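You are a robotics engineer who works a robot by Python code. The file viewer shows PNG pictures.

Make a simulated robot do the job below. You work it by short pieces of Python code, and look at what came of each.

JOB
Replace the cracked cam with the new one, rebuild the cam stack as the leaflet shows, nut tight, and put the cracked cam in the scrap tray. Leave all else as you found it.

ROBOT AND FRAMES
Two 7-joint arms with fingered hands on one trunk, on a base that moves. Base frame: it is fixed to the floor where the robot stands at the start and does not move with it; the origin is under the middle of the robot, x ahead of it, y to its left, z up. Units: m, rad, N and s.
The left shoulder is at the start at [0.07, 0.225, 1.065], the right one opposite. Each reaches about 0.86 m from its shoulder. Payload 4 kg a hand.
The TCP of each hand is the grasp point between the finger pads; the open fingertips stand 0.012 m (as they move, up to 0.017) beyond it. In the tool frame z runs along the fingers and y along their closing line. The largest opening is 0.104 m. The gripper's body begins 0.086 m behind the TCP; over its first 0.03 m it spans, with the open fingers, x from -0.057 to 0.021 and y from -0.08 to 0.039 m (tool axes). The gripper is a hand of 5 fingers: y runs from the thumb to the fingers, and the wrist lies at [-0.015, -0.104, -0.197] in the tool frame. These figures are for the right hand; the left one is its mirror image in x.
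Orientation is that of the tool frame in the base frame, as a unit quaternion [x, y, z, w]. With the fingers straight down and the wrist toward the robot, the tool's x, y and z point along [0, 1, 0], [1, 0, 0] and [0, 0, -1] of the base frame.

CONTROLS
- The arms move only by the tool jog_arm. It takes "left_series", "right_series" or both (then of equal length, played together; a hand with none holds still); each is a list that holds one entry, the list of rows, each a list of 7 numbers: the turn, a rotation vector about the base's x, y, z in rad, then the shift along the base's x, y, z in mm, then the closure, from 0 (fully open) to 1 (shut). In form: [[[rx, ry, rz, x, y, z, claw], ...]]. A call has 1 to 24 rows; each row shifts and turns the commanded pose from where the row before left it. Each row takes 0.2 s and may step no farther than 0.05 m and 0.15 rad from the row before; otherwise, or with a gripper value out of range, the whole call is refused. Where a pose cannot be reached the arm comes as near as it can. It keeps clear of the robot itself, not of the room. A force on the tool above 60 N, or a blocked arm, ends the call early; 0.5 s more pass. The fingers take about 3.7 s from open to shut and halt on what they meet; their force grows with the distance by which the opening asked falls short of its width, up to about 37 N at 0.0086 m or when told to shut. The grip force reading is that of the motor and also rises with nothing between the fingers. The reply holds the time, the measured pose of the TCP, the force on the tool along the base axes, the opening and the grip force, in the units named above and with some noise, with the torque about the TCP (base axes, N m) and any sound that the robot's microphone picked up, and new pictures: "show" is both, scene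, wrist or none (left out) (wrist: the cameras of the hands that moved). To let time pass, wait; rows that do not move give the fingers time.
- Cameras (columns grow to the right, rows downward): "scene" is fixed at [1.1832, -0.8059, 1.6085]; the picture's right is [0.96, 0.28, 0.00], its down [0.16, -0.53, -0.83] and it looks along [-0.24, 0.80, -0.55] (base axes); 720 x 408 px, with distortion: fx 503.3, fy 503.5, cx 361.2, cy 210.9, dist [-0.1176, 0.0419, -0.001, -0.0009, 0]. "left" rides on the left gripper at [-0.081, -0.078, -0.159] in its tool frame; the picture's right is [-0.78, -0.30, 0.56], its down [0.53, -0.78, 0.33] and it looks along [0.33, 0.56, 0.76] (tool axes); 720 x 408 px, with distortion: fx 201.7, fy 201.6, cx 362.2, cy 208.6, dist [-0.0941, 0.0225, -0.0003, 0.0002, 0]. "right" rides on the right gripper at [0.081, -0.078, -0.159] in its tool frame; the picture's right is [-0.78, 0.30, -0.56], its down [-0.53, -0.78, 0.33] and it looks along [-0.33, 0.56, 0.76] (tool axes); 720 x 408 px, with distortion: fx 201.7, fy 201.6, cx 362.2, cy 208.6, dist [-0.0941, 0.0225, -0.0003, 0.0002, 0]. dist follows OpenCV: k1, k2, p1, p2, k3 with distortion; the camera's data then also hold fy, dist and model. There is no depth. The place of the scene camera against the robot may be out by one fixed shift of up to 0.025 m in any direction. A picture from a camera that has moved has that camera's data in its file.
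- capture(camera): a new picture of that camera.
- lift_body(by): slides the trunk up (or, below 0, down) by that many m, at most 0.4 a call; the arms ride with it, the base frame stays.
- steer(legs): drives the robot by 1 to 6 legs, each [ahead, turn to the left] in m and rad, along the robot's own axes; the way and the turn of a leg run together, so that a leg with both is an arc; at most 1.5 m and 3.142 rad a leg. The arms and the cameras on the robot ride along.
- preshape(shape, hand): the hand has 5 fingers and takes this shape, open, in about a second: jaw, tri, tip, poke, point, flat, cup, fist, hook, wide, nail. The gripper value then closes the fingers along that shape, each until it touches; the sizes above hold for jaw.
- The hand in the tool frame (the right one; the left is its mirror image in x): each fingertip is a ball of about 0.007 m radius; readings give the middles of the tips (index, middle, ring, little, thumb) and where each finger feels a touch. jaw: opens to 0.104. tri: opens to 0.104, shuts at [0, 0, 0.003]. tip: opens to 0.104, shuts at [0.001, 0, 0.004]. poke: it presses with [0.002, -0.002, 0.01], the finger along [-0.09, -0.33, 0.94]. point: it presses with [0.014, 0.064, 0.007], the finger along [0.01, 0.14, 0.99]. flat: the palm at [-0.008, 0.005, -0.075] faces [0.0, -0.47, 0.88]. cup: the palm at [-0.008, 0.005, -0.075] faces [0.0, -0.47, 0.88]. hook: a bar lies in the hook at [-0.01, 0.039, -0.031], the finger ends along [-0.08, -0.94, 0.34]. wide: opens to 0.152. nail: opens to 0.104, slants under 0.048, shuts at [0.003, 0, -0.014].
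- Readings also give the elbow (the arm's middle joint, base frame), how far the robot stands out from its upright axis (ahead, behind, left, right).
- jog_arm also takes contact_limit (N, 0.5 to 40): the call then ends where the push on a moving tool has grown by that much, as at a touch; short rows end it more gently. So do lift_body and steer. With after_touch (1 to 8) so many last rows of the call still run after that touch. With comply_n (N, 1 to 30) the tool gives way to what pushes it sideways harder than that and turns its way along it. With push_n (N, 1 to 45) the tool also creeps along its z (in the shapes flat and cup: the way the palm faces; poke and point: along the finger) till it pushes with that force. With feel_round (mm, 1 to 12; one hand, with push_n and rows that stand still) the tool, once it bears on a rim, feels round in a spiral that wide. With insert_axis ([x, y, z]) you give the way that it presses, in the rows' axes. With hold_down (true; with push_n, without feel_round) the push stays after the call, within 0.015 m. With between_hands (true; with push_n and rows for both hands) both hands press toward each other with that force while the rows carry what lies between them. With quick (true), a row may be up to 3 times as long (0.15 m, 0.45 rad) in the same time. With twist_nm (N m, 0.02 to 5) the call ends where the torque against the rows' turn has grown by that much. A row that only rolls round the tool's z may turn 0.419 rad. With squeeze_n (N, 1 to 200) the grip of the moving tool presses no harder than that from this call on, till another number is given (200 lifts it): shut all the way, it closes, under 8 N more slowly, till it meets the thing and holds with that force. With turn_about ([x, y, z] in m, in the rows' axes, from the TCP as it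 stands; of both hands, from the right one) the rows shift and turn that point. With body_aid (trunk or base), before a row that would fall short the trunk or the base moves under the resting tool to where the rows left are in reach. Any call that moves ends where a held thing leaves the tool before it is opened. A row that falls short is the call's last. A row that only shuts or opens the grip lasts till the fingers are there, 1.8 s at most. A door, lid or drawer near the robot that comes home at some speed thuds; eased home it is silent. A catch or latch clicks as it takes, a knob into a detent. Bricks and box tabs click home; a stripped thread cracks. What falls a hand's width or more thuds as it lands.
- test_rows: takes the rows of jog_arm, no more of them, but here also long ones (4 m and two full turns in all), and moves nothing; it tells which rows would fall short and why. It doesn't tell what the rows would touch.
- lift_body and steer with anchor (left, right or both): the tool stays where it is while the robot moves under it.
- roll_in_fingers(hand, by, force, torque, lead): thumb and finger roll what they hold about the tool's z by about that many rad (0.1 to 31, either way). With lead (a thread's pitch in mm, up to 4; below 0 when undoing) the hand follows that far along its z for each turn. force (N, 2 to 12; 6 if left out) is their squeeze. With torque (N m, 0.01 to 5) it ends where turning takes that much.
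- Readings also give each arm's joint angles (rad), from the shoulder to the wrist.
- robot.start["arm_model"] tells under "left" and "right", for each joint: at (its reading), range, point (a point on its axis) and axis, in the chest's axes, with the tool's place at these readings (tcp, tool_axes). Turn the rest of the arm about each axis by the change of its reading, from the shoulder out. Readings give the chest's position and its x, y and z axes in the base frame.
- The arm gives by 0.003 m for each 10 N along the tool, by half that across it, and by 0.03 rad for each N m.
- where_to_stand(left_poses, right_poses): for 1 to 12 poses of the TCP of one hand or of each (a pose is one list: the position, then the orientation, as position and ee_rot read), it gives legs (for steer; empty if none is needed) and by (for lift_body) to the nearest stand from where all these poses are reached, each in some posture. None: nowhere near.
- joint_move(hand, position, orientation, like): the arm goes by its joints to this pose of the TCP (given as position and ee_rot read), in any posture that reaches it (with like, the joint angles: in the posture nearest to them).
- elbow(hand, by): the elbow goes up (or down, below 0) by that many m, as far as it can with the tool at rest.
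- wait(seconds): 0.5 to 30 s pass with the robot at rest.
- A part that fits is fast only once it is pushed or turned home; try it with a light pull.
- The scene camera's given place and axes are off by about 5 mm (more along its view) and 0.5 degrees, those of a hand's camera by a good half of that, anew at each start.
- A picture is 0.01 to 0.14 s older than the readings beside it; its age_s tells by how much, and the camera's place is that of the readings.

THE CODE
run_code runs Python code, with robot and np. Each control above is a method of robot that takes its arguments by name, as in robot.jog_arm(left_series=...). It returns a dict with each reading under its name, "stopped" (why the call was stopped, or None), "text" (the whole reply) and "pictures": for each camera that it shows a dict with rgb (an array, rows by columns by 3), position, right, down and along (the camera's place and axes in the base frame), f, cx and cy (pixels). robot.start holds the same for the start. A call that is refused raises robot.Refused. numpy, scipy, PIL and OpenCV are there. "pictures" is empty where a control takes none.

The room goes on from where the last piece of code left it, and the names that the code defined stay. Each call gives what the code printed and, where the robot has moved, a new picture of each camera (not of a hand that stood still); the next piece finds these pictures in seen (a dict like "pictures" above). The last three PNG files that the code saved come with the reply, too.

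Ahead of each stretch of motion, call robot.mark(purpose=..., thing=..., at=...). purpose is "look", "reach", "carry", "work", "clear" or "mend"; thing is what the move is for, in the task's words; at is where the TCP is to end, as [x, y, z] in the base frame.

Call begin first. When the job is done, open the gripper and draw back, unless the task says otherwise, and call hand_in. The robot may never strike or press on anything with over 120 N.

Request:
begin()

```text
The code runs in /workdir/runs/start0.
clock: 0.0
left_position: [0.548, 0.2175, 1.1003]
left_ee_rot: [0.708, 0.707, 0.001, 0.0]
left_force: [1.1, -0.4, -0.1]
left_ft_torque: [0.01, 0.02, 0.01]
left_width: 0.1038
left_grip_force: 0.1
left_shape: jaw
left_fingertips: [[-0.0049, 0.0575, 0.0031], [0.0111, 0.0589, 0.0037], [0.0281, 0.0592, -0.0001], [0.0425, 0.0568, -0.0193], [-0.0003, -0.0592, 0.0019]]
left_joint angles: [1.522, 0.648, -0.702, 1.756, 1.063, -2.011, 0.75]
left_elbow: [0.3421, 0.4138, 1.0686]
right_position: [0.4892, -0.2079, 1.1179]
right_ee_rot: [0.707, 0.707, 0.0, 0.0]
right_force: [0.8, 0.4, 0.3]
right_ft_torque: [-0.02, 0.0, -0.01]
right_width: 0.1038
right_grip_force: 0.0
right_shape: jaw
right_fingertips: [[0.0051, 0.0574, 0.0031], [-0.011, 0.0588, 0.0033], [-0.0279, 0.0599, 0.0003], [-0.0426, 0.0566, -0.019], [-0.0002, -0.0581, 0.0026]]
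right_joint angles: [1.695, 0.77, -0.852, 1.913, 1.312, -1.997, 0.953]
right_elbow: [0.3156, -0.4436, 1.1092]
trunk travel left (down, up): [-0.56, 0.38]
robot x, y, heading: [0.0005, 0.0005, -0.0]
stands out: [0.624, 0.27, 0.495, 0.524]
chest position: [-0.0004, 0.0012, 1.0643]
chest axes: [[1.0, 0.0, -0.0002], [0.0, 1.0, 0.0], [0.0002, 0.0, 1.0]]
at 0 s; pictures: scene, right, left
```

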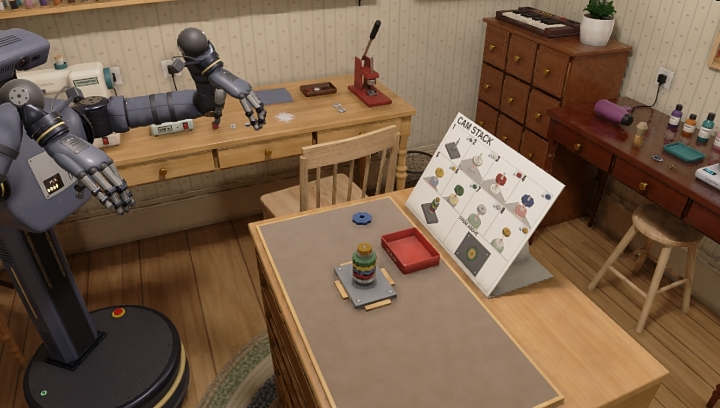

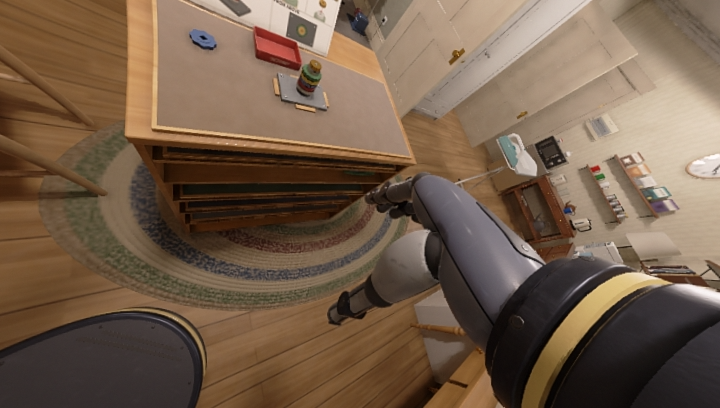

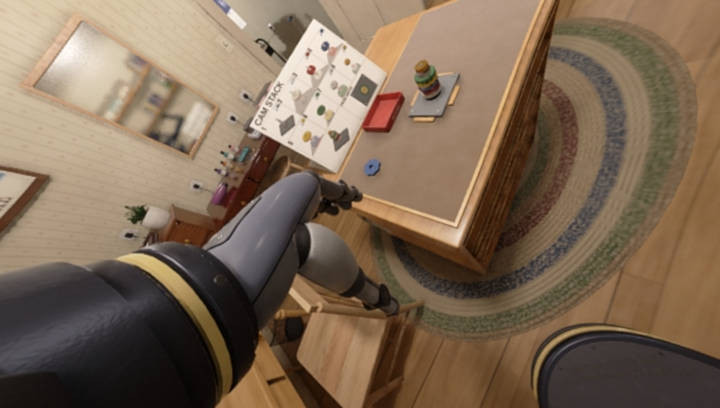

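```python
from PIL import Image
import cv2, json
S=robot.start
print(S.keys())
for k,v in S['pictures'].items():
    print(k,{a:b for a,b in v.items() if a!='rgb'})
print(S['arm_model'])
def crop(img,box,s,name):
    im=Image.fromarray(img).crop(box)
    im=im.resize((im.width*s,im.height*s),Image.LANCZOS); im.save(name)
sc=S['pictures']['scene']['rgb']
crop(sc,(400,100,580,310),6,'a.png')
crop(sc,(320,200,450,320),8,'b.png')
crop(S['pictures']['left']['rgb'],(240,10,480,190),6,'c.png')
```

```text
dict_keys(['stopped', 'text', 'clock', 'left_position', 'left_ee_rot', 'left_force', 'left_ft_torque', 'left_width', 'left_grip_force', 'left_shape', 'left_fingertips', 'left_joint angles', 'left_elbow', 'right_position', 'right_ee_rot', 'right_force', 'right_ft_torque', 'right_width', 'right_grip_force', 'right_shape', 'right_fingertips', 'right_joint angles', 'right_elbow', 'trunk travel left (down, up)', 'robot x, y, heading', 'stands out', 'chest position', 'chest axes', 'pictures', 'arm_model'])
scene {'position': array([ 1.1832, -0.8059,  1.6085]), 'right': array([0.9589, 0.2837, 0.    ]), 'down': array([ 0.1561, -0.5278, -0.8349]), 'along': array([-0.2368,  0.8006, -0.5504]), 'f': 503.3, 'cx': 361.2, 'cy': 210.9, 'fy': 503.5, 'dist': array([-0.1176,  0.0419, -0.001 , -0.0009,  0.    ]), 'model': 'radial', 'age_s': 0.061}
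right {'position': array([ 0.411 , -0.1278,  1.277 ]), 'right': array([ 0.2968, -0.7768,  0.5554]), 'down': array([-0.7769, -0.5346, -0.3325]), 'along': array([ 0.5553, -0.3329, -0.7621]), 'f': 201.7, 'cx': 362.2, 'cy': 208.6, 'fy': 201.6, 'dist': array([-0.0941,  0.0225, -0.0003,  0.0002,  0.    ]), 'model': 'radial', 'age_s': 0.026}
left {'position': array([0.4711, 0.1357, 1.2594]), 'right': array([-0.2955, -0.7767, -0.5562]), 'down': array([-0.7768,  0.5343, -0.3333]), 'along': array([ 0.556 ,  0.3335, -0.7612]), 'f': 201.7, 'cx': 362.2, 'cy': 208.6, 'fy': 201.6, 'dist': array([-0.0941,  0.0225, -0.0003,  0.0002,  0.    ]), 'model': 'radial', 'age_s': 0.028}
{'left': {'at': [1.52105, 0.64717, -0.70197, 1.7558, 1.06273, -2.0101, 0.75049], 'range': [[-1.15192, 2.96706], [-0.40143, 2.56563], [-2.56563, 2.56563], [0.03491, 2.51327], [-2.86234, 2.86234], [-2.00713, 2.00713], [-3.00197, 3.00197]], 'point': [[0.0698, 0.155, 0.0001], [0.0698, 0.225, 0.0001], [0.1487, 0.2847, -0.0038], [0.3413, 0.4136, 0.0019], [0.3856, 0.3624, 0.0771], [0.443, 0.2322, 0.2327], [0.4761, 0.2322, 0.1887]], 'axis': [[0.0, -1.0, 0.0], [0.0494, 0.0, 0.9988], [-0.7969, -0.6029, 0.0395], [0.4279, -0.6092, -0.6676], [-0.2726, 0.6173, -0.738], [-0.5447, -0.7313, -0.4105], [-0.6019, 0.0, 0.7986]], 'slides': [False, False, False, False, False, False, False], 'tcp': [0.5475, 0.2172, 0.0354], 'tool_axes': [[0.0, 1.0, 0.0], [1.0, 0.0, 0.0001], [0.0001, 0.0, -1.0]]}, 'right': {'at': [1.69524, 0.77021, -0.85172, 1.91306, 1.31301, -1.99596, 0.95312], 'range': [[-1.15192, 2.96706], [-0.40143, 2.56563], [-2.56563, 2.56563], [0.03491, 2.51327], [-2.86234, 2.86234], [-2.00713, 2.00713], [-3.00197, 3.00197]], 'point': [[0.0698, -0.155, 0.0001], [0.0698, -0.225, 0.0001], [0.1403, -0.2939, 0.0089], [0.3136, -0.444, 0.0439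], [0.3471, -0.3798, 0.1146], [0.3837, -0.2233, 0.251], [0.4168, -0.2234, 0.2071]], 'axis': [[0.0, -1.0, 0.0], [0.1244, 0.0, -0.9922], [0.7121, -0.6963, 0.0893], [-0.5487, -0.4728, 0.6895], [0.1735, 0.7424, 0.6471], [0.6509, -0.5796, 0.4904], [0.6017, -0.0001, -0.7987]], 'slides': [False, False, False, False, False, False, False], 'tcp': [0.4881, -0.2083, 0.0538], 'tool_axes': [[0.0005, 1.0, 0.0003], [1.0, -0.0005, -0.0002], [-0.0002, 0.0003, -1.0]]}}
at 0 s; pictures: a.png, b.png, c.png
```

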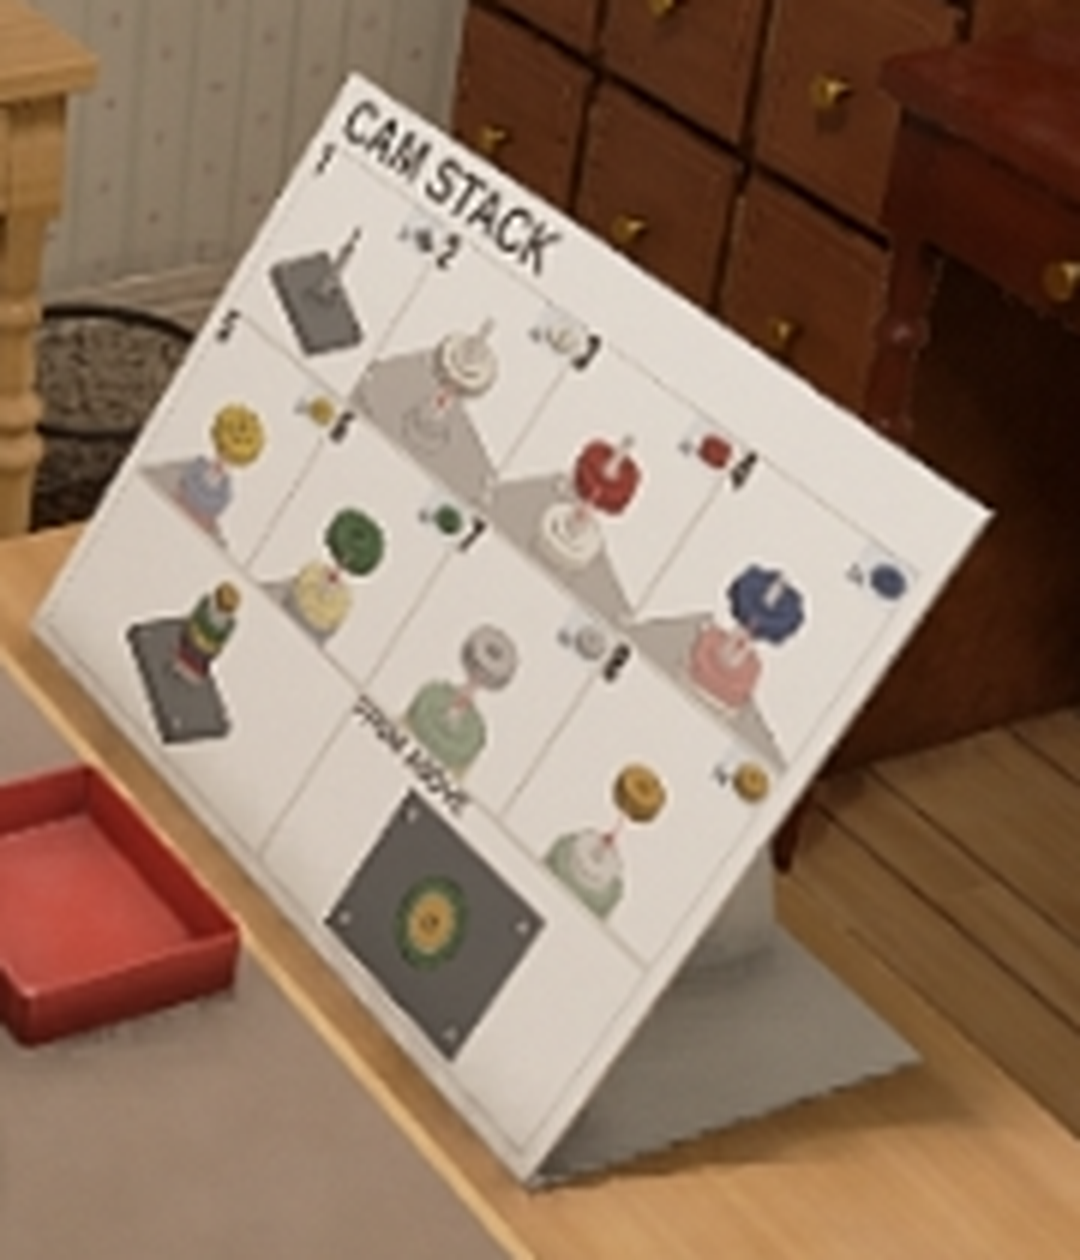

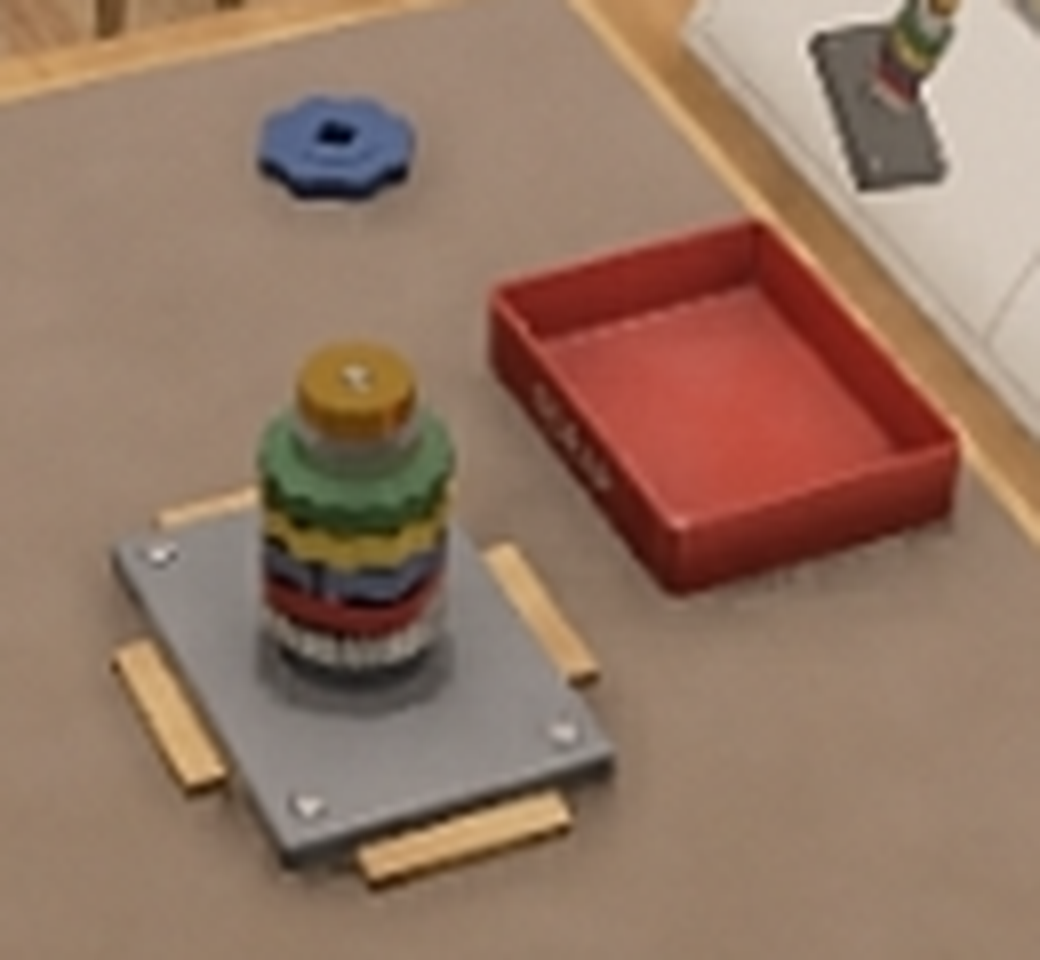

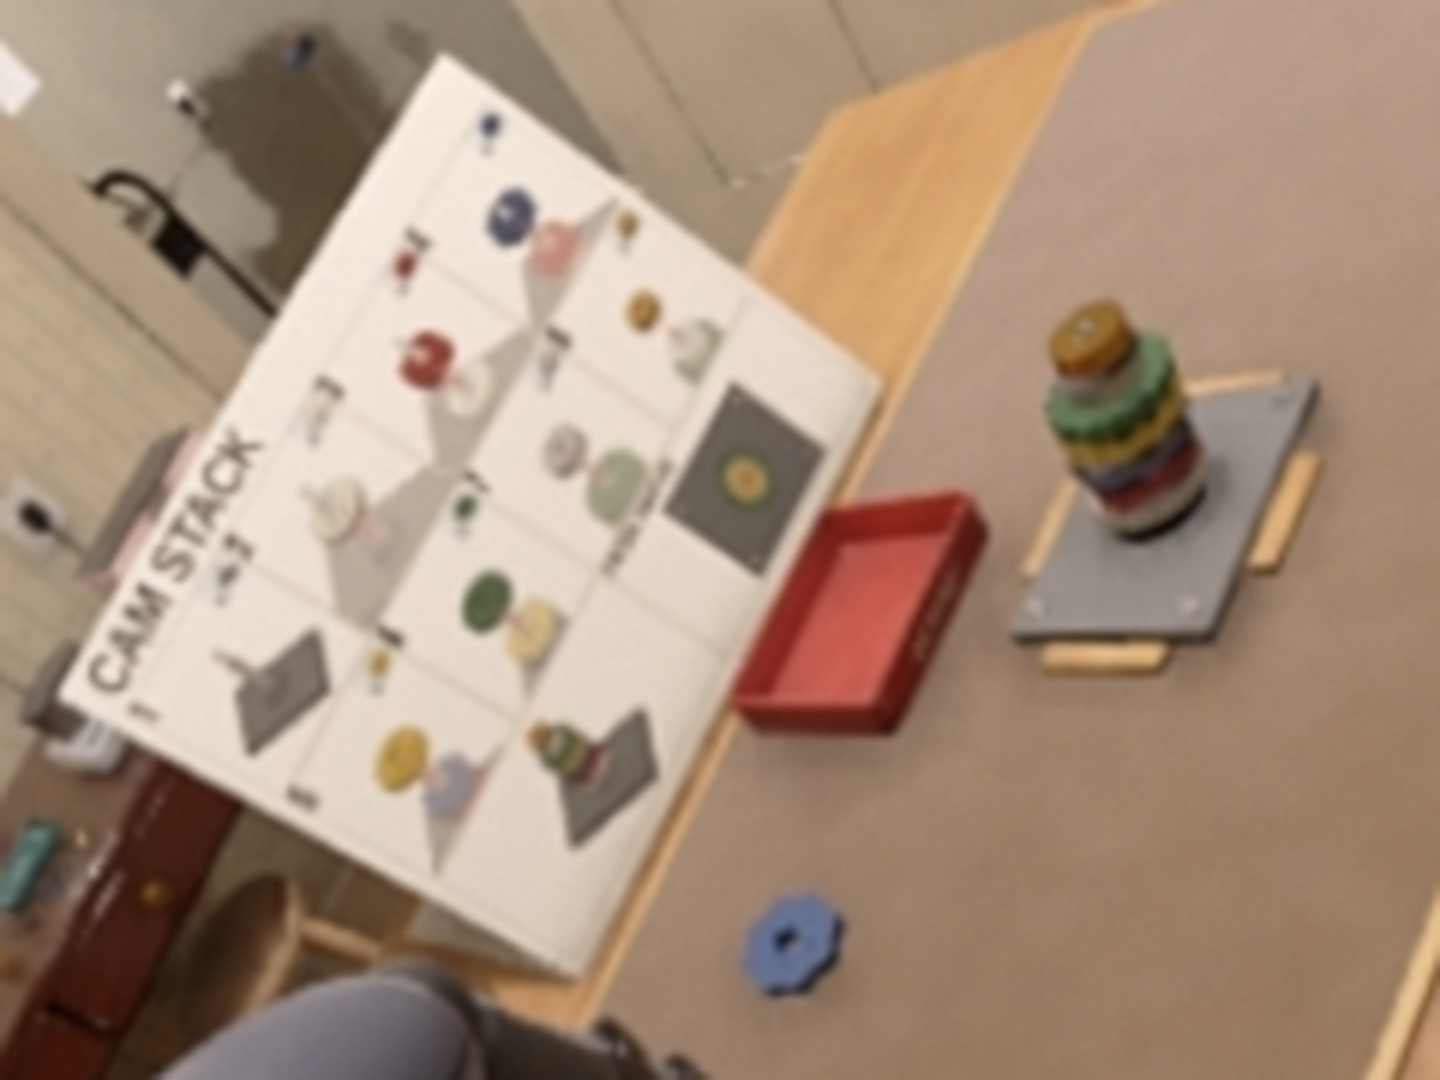

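```python
from scipy.spatial.transform import Rotation as R
def avg(cam,n=8):
    ims=[];
    for i in range(n):
        r=robot.capture(camera=cam); p=r['pictures'][cam]; ims.append(p['rgb'].astype(np.float32))
    p=dict(p); p['avg']=np.mean(ims,0); p['rgb']=np.clip(p['avg']+.5,0,255).astype(np.uint8); p['ims']=ims
    return p
def K(p): return np.array([[p['f'],0,p['cx']],[0,p.get('fy',p['f']),p['cy']],[0,0,1]])
def Rm(p):
    M=np.array([p['right'],p['down'],p['along']]); u,s,vt=np.linalg.svd(M); return u@vt
def ray(p,uv):
    n=cv2.undistortPointsIter(np.array([[uv]],float),K(p),np.array(p['dist']),None,None,(3,100,1e-9))[0,0]
    d=Rm(p).T@np.array([n[0],n[1],1]); return np.array(p['position']),d/np.linalg.norm(d)
def onz(p,uv,z):
    o,d=ray(p,uv); return o+d*(z-o[2])/d[2]
def proj(p,X):
    X=np.atleast_2d(np.array(X,float)); c=(X-p['position'])@Rm(p).T
    return cv2.projectPoints(c,np.zeros(3),np.zeros(3),K(p),np.array(p['dist']))[0][:,0]
def tri(obs):
    A=np.zeros((3,3));b=np.zeros(3)
    for p,uv in obs:
        o,d=ray(p,uv);M=np.eye(3)-np.outer(d,d);A+=M;b+=M@o
    X=np.linalg.solve(A,b)
    return X,[np.round(proj(p,X)[0]-uv,1) for p,uv in obs]
P0={c:avg(c,10) for c in ['scene','left','right']}
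print(np.std(P0['scene']['ims'],0).mean())
crop(P0['scene']['rgb'],(335,235,400,315),14,'a.png')
crop(P0['scene']['rgb'],(345,205,380,232),28,'b.png')
crop(P0['right']['rgb'],(180,0,350,120),8,'c.png')
print(robot.capture(camera='scene')['text'])
```

```text
0.70530075
taken
at 0 s; pictures: a.png, b.png, c.png
```

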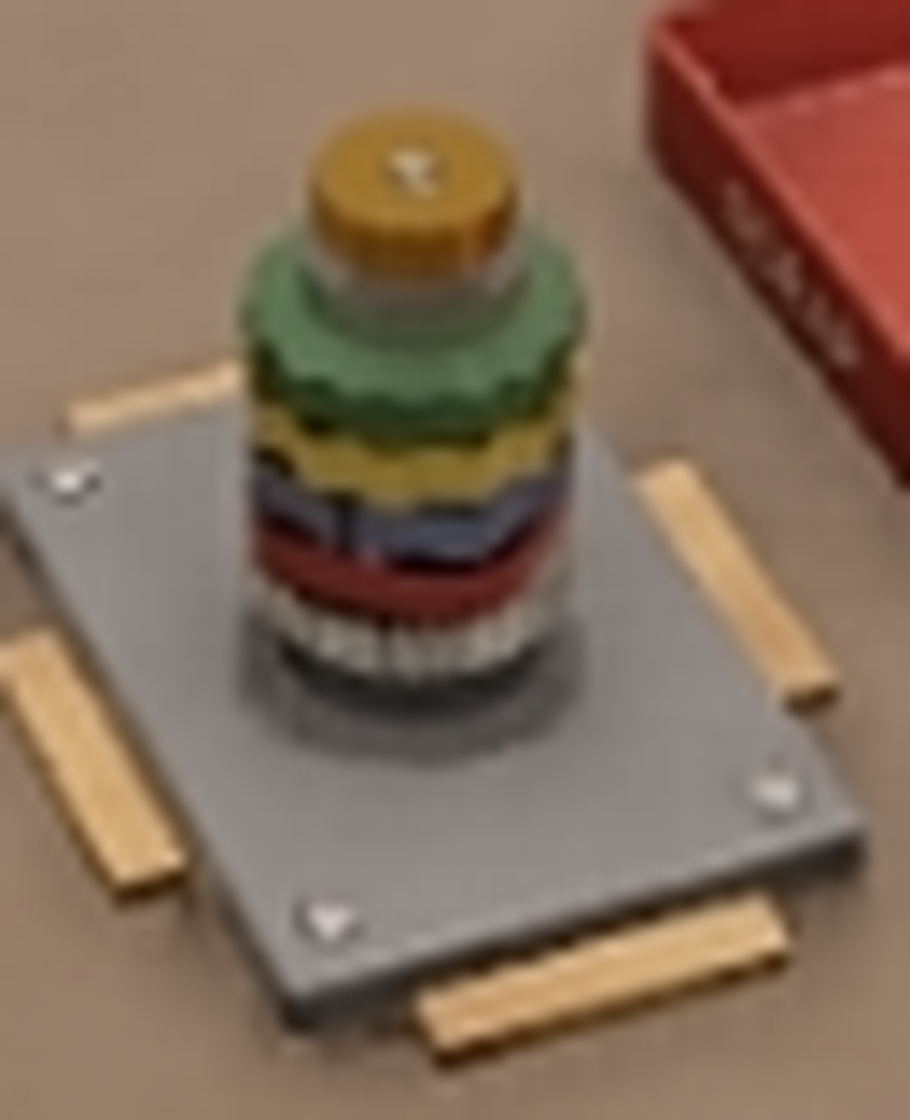

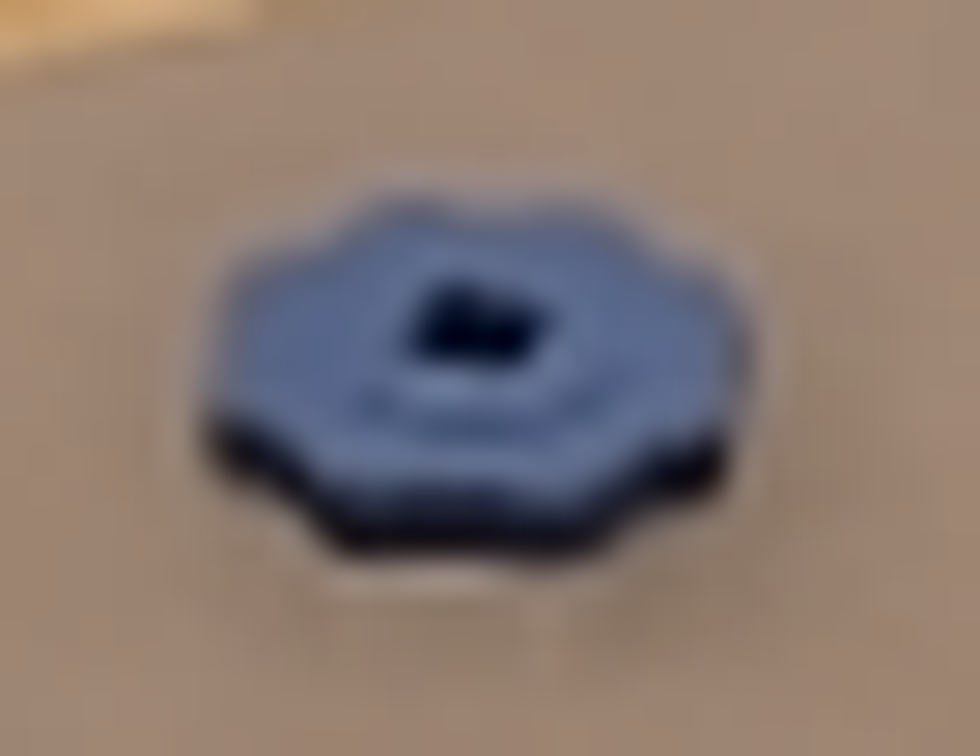

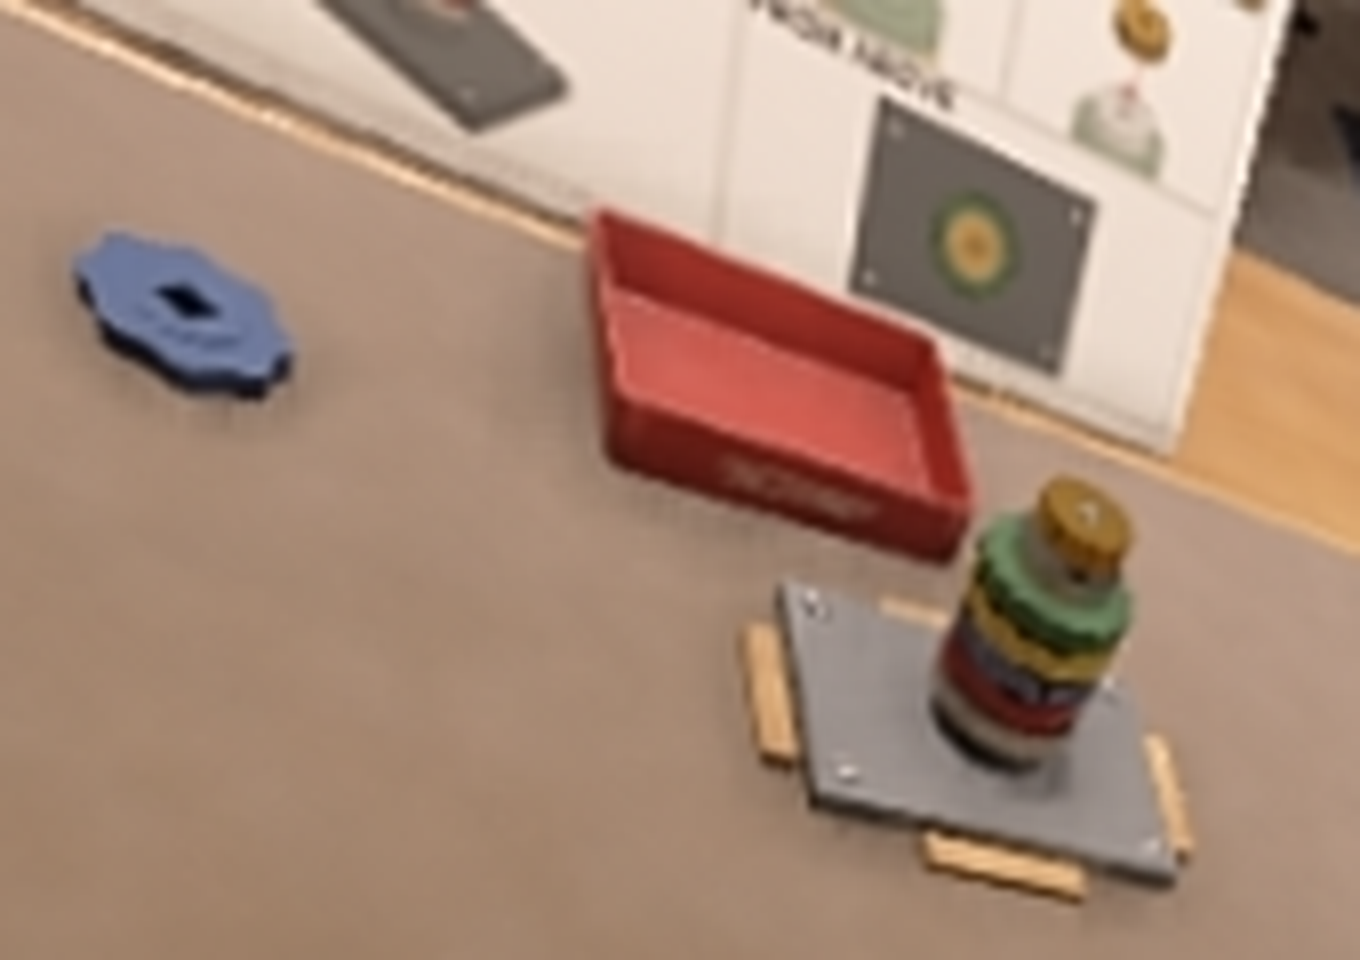

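```python
def c2p(x0,y0,s): return lambda X,Y: np.array([x0+X/s-.5,y0+Y/s-.5])
sA=c2p(335,235,14); sB=c2p(345,205,28); rC=c2p(180,0,8); lC=c2p(240,10,6); s8=c2p(320,200,8)
sp,lp,rp=P0['scene'],P0['left'],P0['right']
pts={
'nuttop':[sA(413,170),lC(1088,328),rC(1088,513)],
'newcam':[sB(478,325),lC(787,938),rC(187,302)],
'screw_near_left':[sA(68,480),lC(1190,605),rC(848,772)],
'screw_near_right':[sA(328,918),lC(1283,396),rC(1150,846)],
'screw_far_right':[sA(775,790),None,rC(1108,688)],
'screw_far_left':[None,lC(1037,606),rC(812,602)],
'tray_nl':[s8(495,292),lC(885,706),rC(620,398)],
'tray_nr':[s8(680,525),lC(972,495),rC(968,508)],
'tray_fl':[s8(757,222),lC(735,700),rC(595,210)],
'tray_fr':[s8(957,437),lC(828,512),rC(935,340)],
}
for k,v in pts.items():
    obs=[(p,u) for p,u in zip([sp,lp,rp],v) if u is not None]
    X,e=tri(obs); print(k,X.round(4),e)
    if v[1] is not None: X,e=tri([(lp,v[1]),(rp,v[2])]); print('    hands',X.round(4),e)
```

```text
nuttop [0.9453 0.0021 0.957 ] [array([-2.3,  2.3]), array([-2.5,  0.1]), array([ 0.5, -0.6])]
    hands [0.9346 0.     0.9606] [array([-0.1, -0.2]), array([-0.1,  0.2])]
newcam [0.8684 0.2457 0.8631] [array([-1.7,  1.7]), array([-2.2,  0.5]), array([ 1.5, -0.2])]
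    hands [0.853  0.2366 0.8743] [array([0.1, 0.1]), array([ 0.1, -0.2])]
screw_near_left [0.8808 0.0233 0.8645] [array([-2.2,  1.9]), array([-1.8,  0.3]), array([ 0.4, -1.1])]
    hands [0.8737 0.021  0.8677] [array([0.1, 0.2]), array([ 0.1, -0.2])]
screw_near_right [ 0.9509 -0.0652  0.8651] [array([-2.8,  2.5]), array([-2. ,  0.1]), array([ 0.2, -1.1])]
    hands [ 0.9436 -0.0672  0.8672] [array([0. , 0.1]), array([ 0., -0.])]
screw_far_right [ 1.0117 -0.0134  0.8647] [array([-0.8,  1.3]), array([-0.2, -1.2])]
screw_far_left [0.922  0.0672 0.8762] [array([0.1, 0.2]), array([ 0.2, -0.2])]
    hands [0.922  0.0672 0.8762] [array([0.1, 0.2]), array([ 0.2, -0.2])]
tray_nl [0.9438 0.1531 0.8767] [array([-2.8,  2.6]), array([-3.7, -0.2]), array([1.1, 0.5])]
    hands [0.9197 0.1446 0.891 ] [array([-0.4, -0.8]), array([-0.5,  0.7])]
tray_nr [1.0233 0.0602 0.8781] [array([-2.4,  2.3]), array([-2.6, -0. ]), array([ 0.7, -0. ])]
    hands [1.0044 0.0566 0.8872] [array([-0.2, -0.5]), array([-0.3,  0.4])]
tray_fl [1.0154 0.2114 0.8795] [array([-1.8,  1.9]), array([-2.5,  0.2]), array([1.2, 0.6])]
    hands [0.9915 0.2021 0.8926] [array([-0.2, -0.4]), array([-0.3,  0.4])]
tray_fr [1.0931 0.1176 0.8807] [array([-2.1,  2.6]), array([-2.5, -0.5]), array([0.4, 0.2])]
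    hands [1.0735 0.1125 0.8887] [array([-0.5, -0.8]), array([-0.5,  0.8])]
at 0 s; pictures: none, as the robot has not moved
```

```python
from scipy.optimize import least_squares
keys=list(pts)
def adj(p,dx,dr):
    q=dict(p); q['position']=p['position']+dx
    for a in ['right','down','along']: q[a]=R.from_rotvec(dr).apply(p[a])
    return q
def res(x):
    cs=[adj(sp,x[0:3],x[3:6]),adj(lp,x[6:9],x[9:12]),adj(rp,x[12:15],x[15:18])]
    r=[]
    for i,k in enumerate(keys):
        X=x[18+3*i:21+3*i]
        for c,u in zip(cs,pts[k]):
            if u is not None: r+=list((proj(c,X)[0]-u)/0.4)
    r+=list(x[0:3]/.015)+list(x[3:6]/.007)+list(x[6:9]/.003)+list(x[9:12]/.004)+list(x[12:15]/.003)+list(x[15:18]/.004)
    return r
x0=np.r_[np.zeros(18),np.concatenate([tri([(p,u) for p,u in zip([sp,lp,rp],pts[k]) if u is not None])[0] for k in keys])]
o=least_squares(res,x0); x=o.x; print(o.cost,x[:18].round(4).reshape(-1,3))
for i,k in enumerate(keys): print(k,x[18+3*i:21+3*i].round(4))
sp2=adj(sp,x[0:3],x[3:6]); lp2=adj(lp,x[6:9],x[9:12]); rp2=adj(rp,x[12:15],x[15:18])
def topview(p,z,xr,yr,res_,name=None,grid=0.1):
    xs=np.arange(xr[1],xr[0],-res_); ys=np.arange(yr[1],yr[0],-res_)
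    G=np.stack(list(np.meshgrid(xs,ys,indexing='ij'))+[np.full((len(xs),len(ys)),z)],-1)
    c=(G.reshape(-1,3)-p['position'])@Rm(p).T
    n=c[:,:2]/np.maximum(c[:,2:],1e-4); r2=(n**2).sum(1); k1,k2,p1,p2,_=p['dist']
    f=1+k1*r2+k2*r2*r2
    u=(n[:,0]*f+2*p1*n[:,0]*n[:,1]+p2*(r2+2*n[:,0]**2))*p['f']+p['cx']; v=(n[:,1]*f+p1*(r2+2*n[:,1]**2)+2*p2*n[:,0]*n[:,1])*p['fy']+p['cy']
    im=cv2.remap(p['rgb'],u.reshape(G.shape[:2]).astype(np.float32),v.reshape(G.shape[:2]).astype(np.float32),cv2.INTER_CUBIC)
    if grid:
        for gx in np.arange(np.ceil(xr[0]/grid)*grid,xr[1],grid):
            r_=int(round((xr[1]-gx)/res_)); cv2.line(im,(0,r_),(im.shape[1],r_),(0,255,255),1); cv2.putText(im,'x%.3f'%gx,(2,r_-2),0,.45,(255,255,255),1)
        for gy in np.arange(np.ceil(yr[0]/grid)*grid,yr[1],grid):
            c_=int(round((yr[1]-gy)/res_)); cv2.line(im,(c_,0),(c_,im.shape[0]),(0,255,255),1); cv2.putText(im,'y%.3f'%gy,(c_+2,12),0,.45,(255,255,255),1)
    if name: Image.fromarray(im).save(name)
    return im
topview(sp2,0.86,(0.3,1.7),(-0.7,0.9),0.0015,'a.png',0.2);
topview(rp2,0.86,(0.3,1.7),(-0.7,0.9),0.0015,'b.png',0.2);
topview(rp2,0.0,(-0.4,1.6),(-1.2,1.0),0.002,'c.png',0.2);
```

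```text
19.984106802659337 [[-0.0043 -0.0076 -0.0088]
 [ 0.0011  0.0013  0.0006]
 [-0.0037  0.001   0.0021]
 [ 0.0023 -0.0028  0.0006]
 [ 0.0039 -0.0007 -0.0017]
 [-0.0043  0.0021 -0.002 ]]
nuttop [ 0.9441 -0.0019  0.9545]
newcam [0.867  0.2421 0.8604]
screw_near_left [0.88   0.0194 0.8615]
screw_near_right [ 0.9501 -0.0692  0.8626]
screw_far_right [ 1.0079 -0.0209  0.8624]
screw_far_left [0.9346 0.067  0.866 ]
tray_nl [0.9426 0.1499 0.8741]
tray_nr [1.0219 0.0565 0.8756]
tray_fl [1.0135 0.208  0.8771]
tray_fr [1.0912 0.1141 0.8784]
at 0 s; pictures: a.png, b.png, c.png
```

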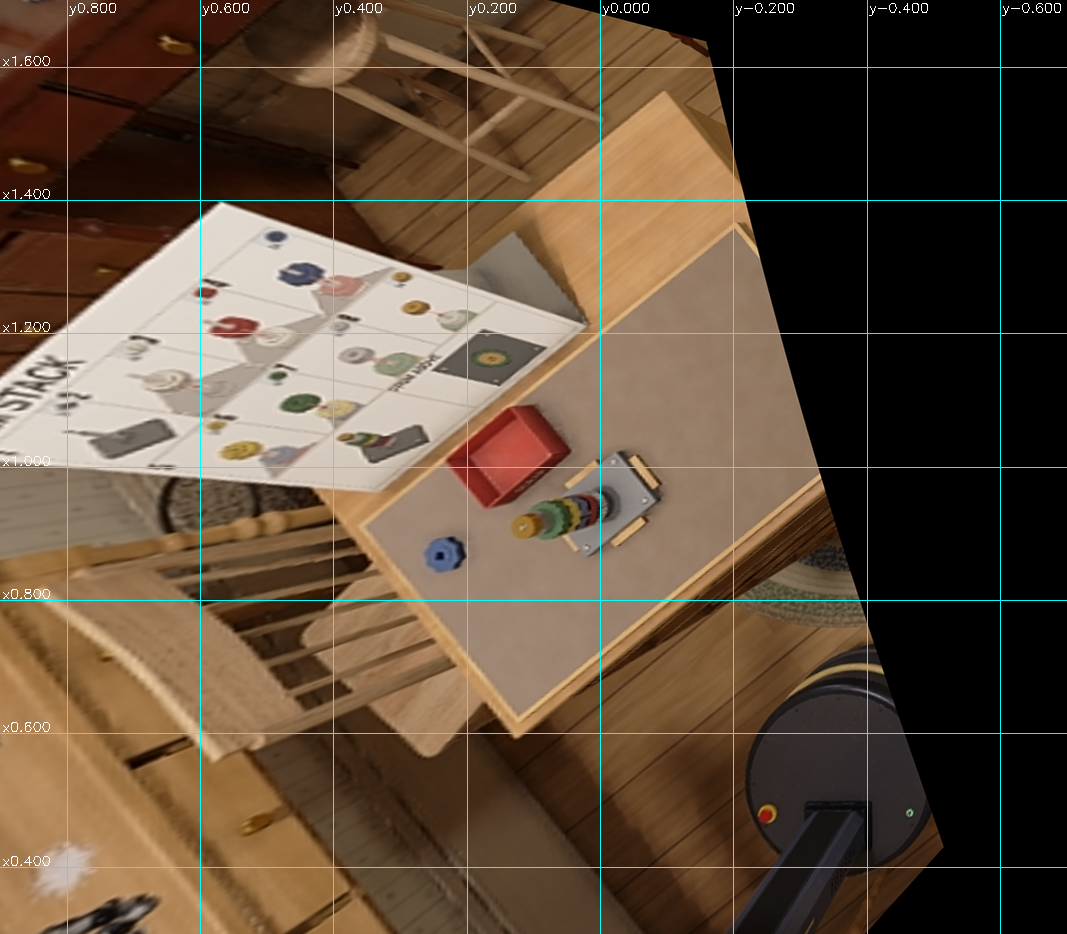

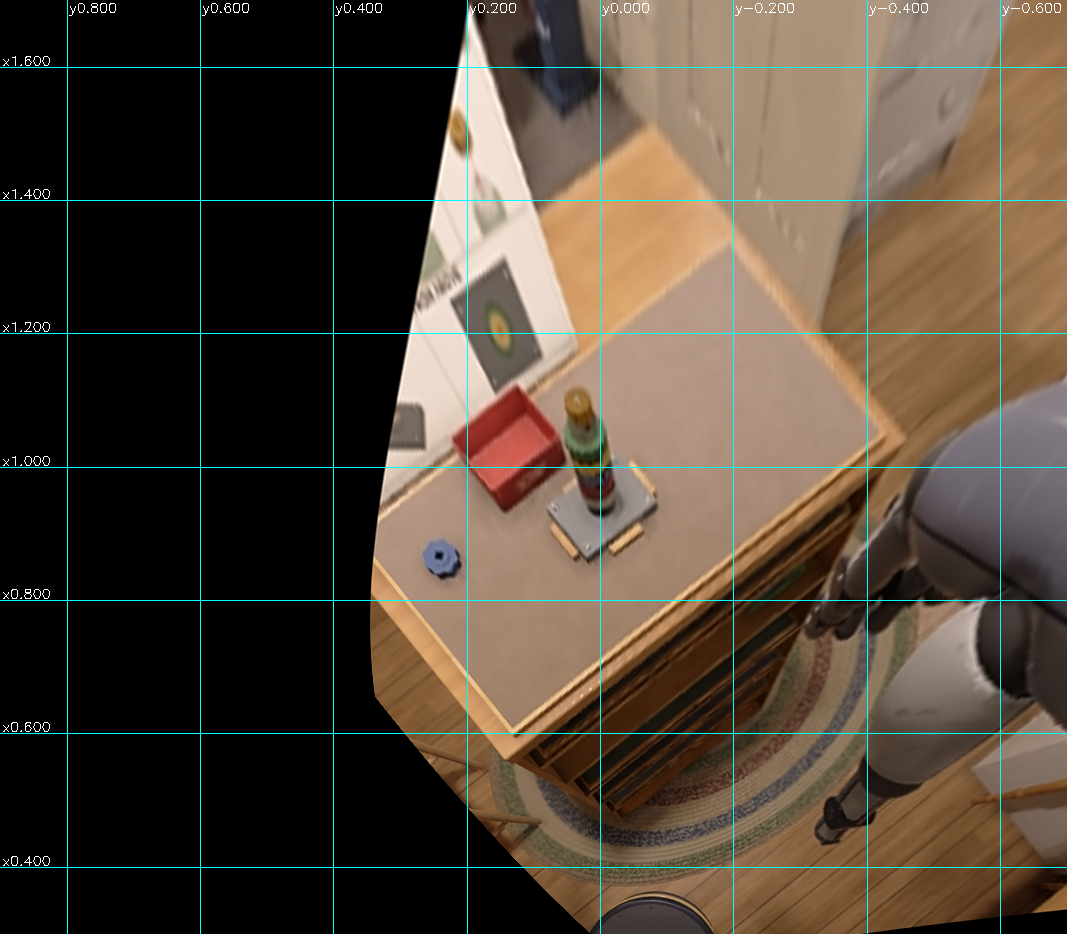

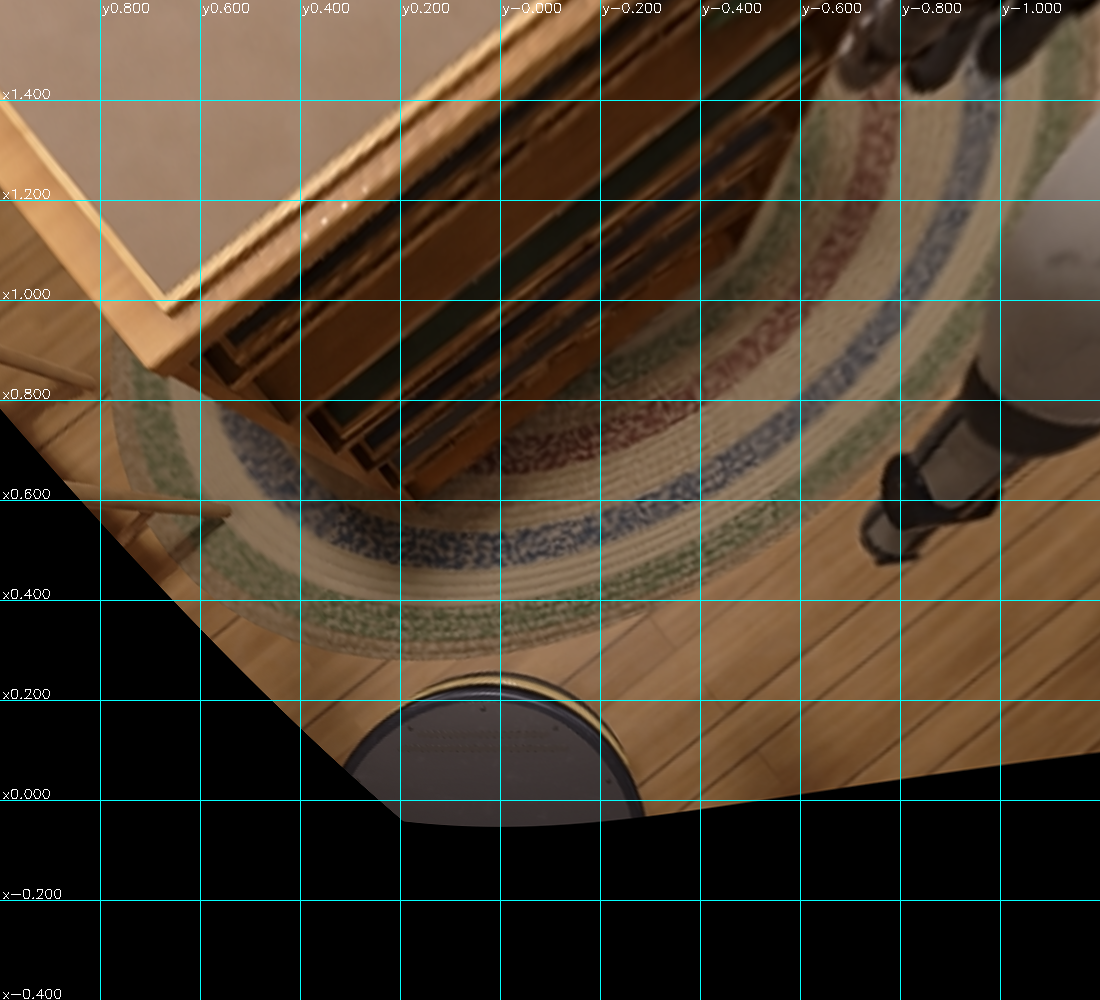

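```python
crop(P0['right']['rgb'],(380,100,720,408),4,'a.png')
for uv in [(412,300),(440,290),(420,345),(435,378),(412,327),(460,330),(425,405),(480,360),(455,182),(500,170)]:
    print(uv,[onz(rp2,uv,z).round(2) for z in (0,0.5,0.9)])
AM=S['arm_model']
def fk(h,q):
    m=AM[h]; Rr=np.eye(3); t=np.zeros(3); pts_=[]
    for i in range(7):
        p=np.array(m['point'][i]); a=np.array(m['axis'][i]); a=a/np.linalg.norm(a)
        pts_.append(Rr@p+t)
        Ri=R.from_rotvec(a*(q[i]-m['at'][i])).as_matrix()
        t=Rr@(p-Ri@p)+t; Rr=Rr@Ri
    return Rr@np.array(m['tcp'])+t, Rr@np.array(m['tool_axes']).T, pts_
R0=np.array([[0,1,0],[1,0,0],[0,0,-1.]]).T
def Ryaw(y): return R.from_rotvec([0,0,y]).as_matrix()@R0
def ik(h,pos,Rt):
    m=AM[h]; rg=np.array(m['range']); mid=rg.mean(1); half=(rg[:,1]-rg[:,0])/2
    def f(q):
        p,Rq,_=fk(h,q); return np.r_[(p-pos)*100,R.from_matrix(Rq@Rt.T).as_rotvec()*30,0.1*((q-mid)/half)**3]
    o=least_squares(f,np.clip(m['at'],rg[:,0]+.05,rg[:,1]-.05),bounds=(rg[:,0],rg[:,1]),max_nfev=60)
    return o.x,np.linalg.norm(o.fun[:6]),np.min(half-abs(o.x-mid))
for cz in (1.065,1.2,1.3):
  for pos in ([0.57,0,0.97],[0.57,-0.2,0.855],[0.68,-0.1,0.87]):
    print(cz,pos,[(yaw,)+tuple(np.round(ik('right',np.array(pos)-[0,0,cz],Ryaw(np.radians(yaw)))[1:],2).tolist()) for yaw in (-40,0,40,80)])
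```

```text
(412, 300) [array([ 0.85, -1.42,  0.  ]), array([ 0.68, -0.91,  0.5 ]), array([ 0.54, -0.51,  0.9 ])]
(440, 290) [array([ 1.07, -1.76,  0.  ]), array([ 0.81, -1.12,  0.5 ]), array([ 0.61, -0.61,  0.9 ])]
(420, 345) [array([ 0.55, -1.59,  0.  ]), array([ 0.5 , -1.02,  0.5 ]), array([ 0.45, -0.56,  0.9 ])]
(435, 378) [array([ 0.36, -1.83,  0.  ]), array([ 0.38, -1.16,  0.5 ]), array([ 0.4 , -0.63,  0.9 ])]
(412, 327) [array([ 0.65, -1.47,  0.  ]), array([ 0.56, -0.94,  0.5 ]), array([ 0.49, -0.52,  0.9 ])]
(460, 330) [array([ 0.8 , -2.13,  0.  ]), array([ 0.65, -1.34,  0.5 ]), array([ 0.53, -0.72,  0.9 ])]
(425, 405) [array([ 0.17, -1.74,  0.  ]), array([ 0.27, -1.11,  0.5 ]), array([ 0.34, -0.6 ,  0.9 ])]
(480, 360) [array([ 0.62, -2.5 ,  0.  ]), array([ 0.54, -1.57,  0.5 ]), array([ 0.47, -0.83,  0.9 ])]
(455, 182) [array([ 2.65, -1.89,  0.  ]), array([ 1.77, -1.2 ,  0.5 ]), array([ 1.07, -0.65,  0.9 ])]
(500, 170) [array([ 4.37, -3.5 ,  0.  ]), array([ 2.82, -2.18,  0.5 ]), array([ 1.58, -1.12,  0.9 ])]
1.065 [0.57, 0, 0.97] [(-40, 0.0, 0.38), (0, 0.0, 0.6), (40, 0.0, 0.8), (80, 0.0, 0.71)]
1.065 [0.57, -0.2, 0.855] [(-40, 0.01, 0.31), (0, 0.0, 0.58), (40, 0.0, 0.73), (80, 0.0, 0.7)]
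1.065 [0.68, -0.1, 0.87] [(-40, 0.0, 0.33), (0, 0.0, 0.74), (40, 0.0, 0.89), (80, 0.0, 0.63)]
1.2 [0.57, 0, 0.97] [(-40, 0.01, 0.32), (0, 0.0, 0.62), (40, 0.0, 0.82), (80, 0.0, 0.82)]
1.2 [0.57, -0.2, 0.855] [(-40, 0.0, 0.44), (0, 0.0, 0.68), (40, 0.0, 0.84), (80, 0.0, 0.82)]
1.2 [0.68, -0.1, 0.87] [(-40, 0.0, 0.52), (0, 0.0, 0.8), (40, 0.0, 0.84), (80, 0.0, 0.59)]
1.3 [0.57, 0, 0.97] [(-40, 0.0, 0.23), (0, 0.0, 0.63), (40, 0.0, 0.83), (80, 0.0, 0.78)]
1.3 [0.57, -0.2, 0.855] [(-40, 0.0, 0.5), (0, 0.0, 0.88), (40, 0.0, 1.03), (80, 0.0, 0.9)]
1.3 [0.68, -0.1, 0.87] [(-40, 0.0, 0.5), (0, 0.0, 0.7), (40, 0.0, 0.75), (80, 0.75, 0.09)]
at 0 s; pictures: a.png
```

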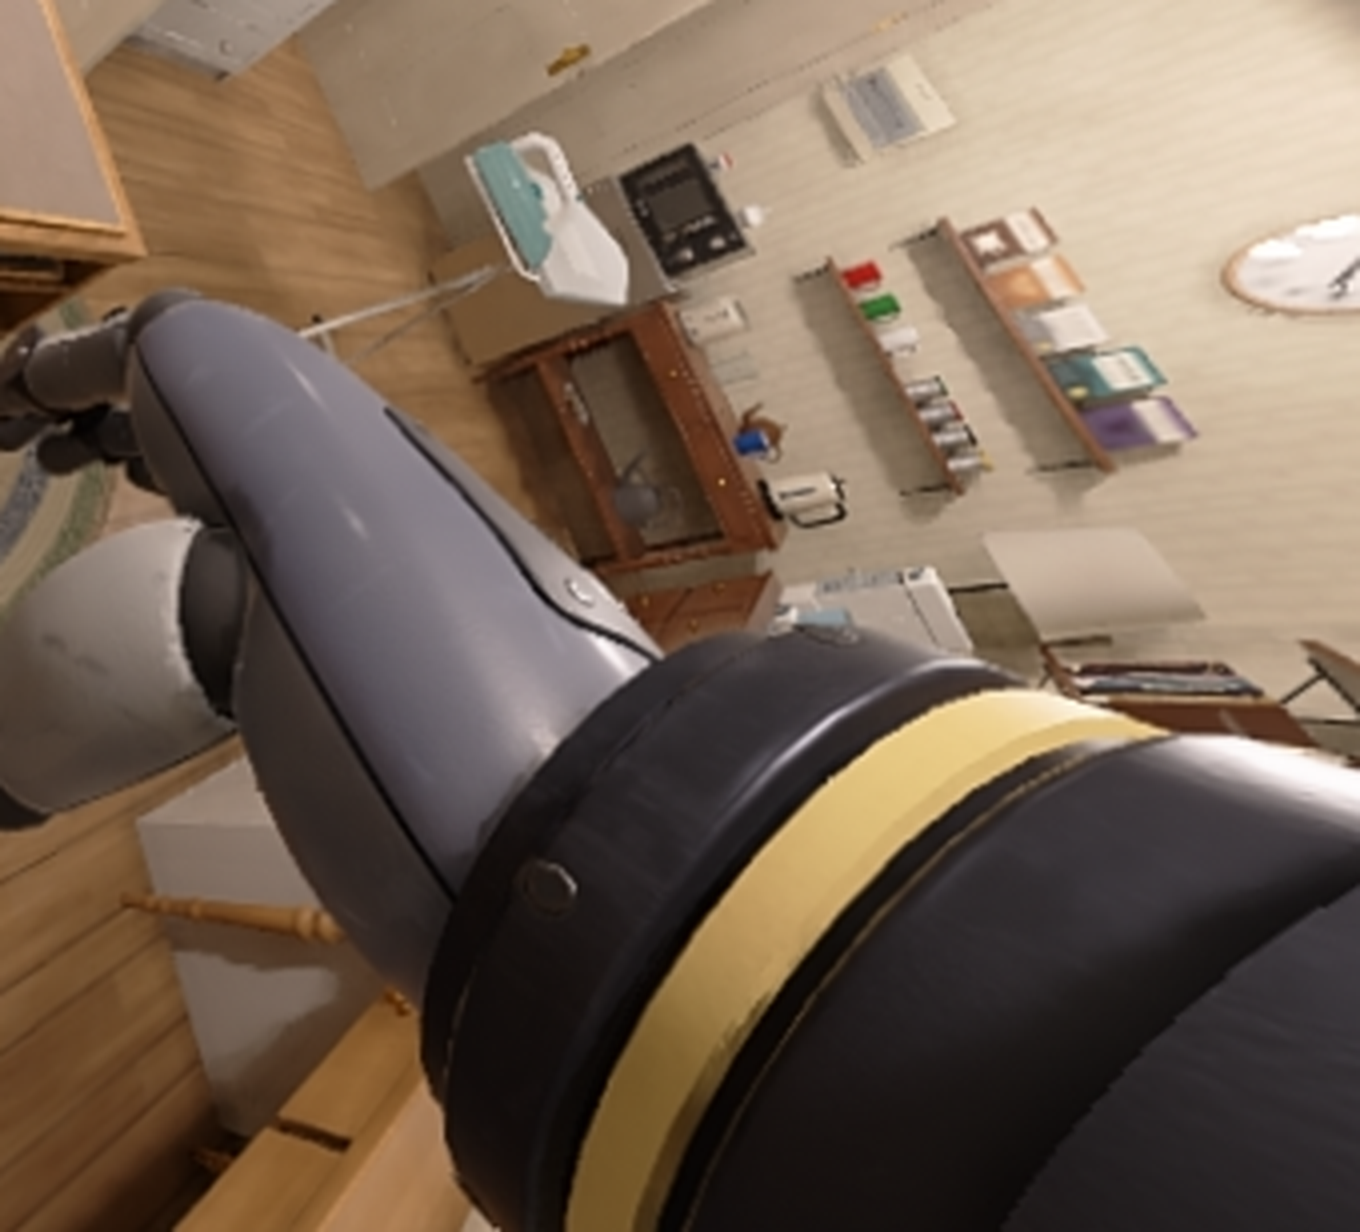

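```python
def sim(legs,s=(0,0,0)):
    x,y,h=s
    for d,t in legs:
        for i in range(50):
            h+=t/100; x+=d/50*np.cos(h); y+=d/50*np.sin(h); h+=t/100
    return np.array([x,y,h])
goal=np.array([0.43,-0.25,np.radians(26)])
mk=lambda v:[[0.08,v[0]],[v[1],0],[0.12,goal[2]-v[0]]]
o=least_squares(lambda v:(sim(mk(v))-goal)[:2],[-0.7,0.3]); legs=[[float(a),float(b)] for a,b in mk(o.x)]; print(legs,sim(legs))
c,s=np.cos(goal[2]),np.sin(goal[2])
robot.mark(purpose='reach',thing='cam stack',at=[goal[0]+c*0.489+s*0.208,goal[1]+s*0.489-c*0.208,1.118])
r=robot.steer(legs=legs); print(r['text']); L=r
```

```text
[[0.08, -0.707150922362498], [0.32100668152772277, 0.0], [0.12, 1.1609365278810237]] [ 0.43       -0.25        0.45378561]
clock: 7.0
left_position: [0.8229, 0.1897, 1.0987]
left_ee_rot: [0.529, 0.849, 0.0, 0.0]
left_force: [0.1, -0.5, -0.6]
left_ft_torque: [-0.02, 0.03, 0.01]
left_width: 0.1038
left_grip_force: 0.1
left_shape: jaw
left_fingertips: [[-0.0049, 0.0575, 0.0031], [0.0111, 0.0589, 0.0037], [0.0281, 0.0592, -0.0001], [0.0425, 0.0568, -0.0193], [-0.0003, -0.0592, 0.0019]]
left_joint angles: [1.52, 0.648, -0.702, 1.758, 1.063, -2.011, 0.752]
left_elbow: [0.5497, 0.2782, 1.0686]
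right_position: [0.9563, -0.2186, 1.1188]
right_ee_rot: [0.529, 0.849, 0.0, 0.0]
right_force: [1.1, 0.2, 0.1]
right_ft_torque: [0.0, 0.02, 0.0]
right_width: 0.1038
right_grip_force: 0.0
right_shape: jaw
right_fingertips: [[0.0051, 0.0574, 0.0031], [-0.011, 0.0588, 0.0033], [-0.0279, 0.0599, 0.0003], [-0.0426, 0.0566, -0.019], [-0.0002, -0.0581, 0.0026]]
right_joint angles: [1.696, 0.77, -0.85, 1.913, 1.312, -1.998, 0.953]
right_elbow: [0.9071, -0.5057, 1.108]
trunk travel left (down, up): [-0.56, 0.38]
robot x, y, heading: [0.4289, -0.2468, 0.459]
stands out: [0.624, 0.27, 0.494, 0.524]
chest position: [0.4265, -0.2458, 1.0641]
chest axes: [[0.8973, 0.4414, -0.0001], [-0.4414, 0.8973, 0.0004], [0.0003, -0.0003, 1.0]]
at 7 s; pictures: scene, right, left
```

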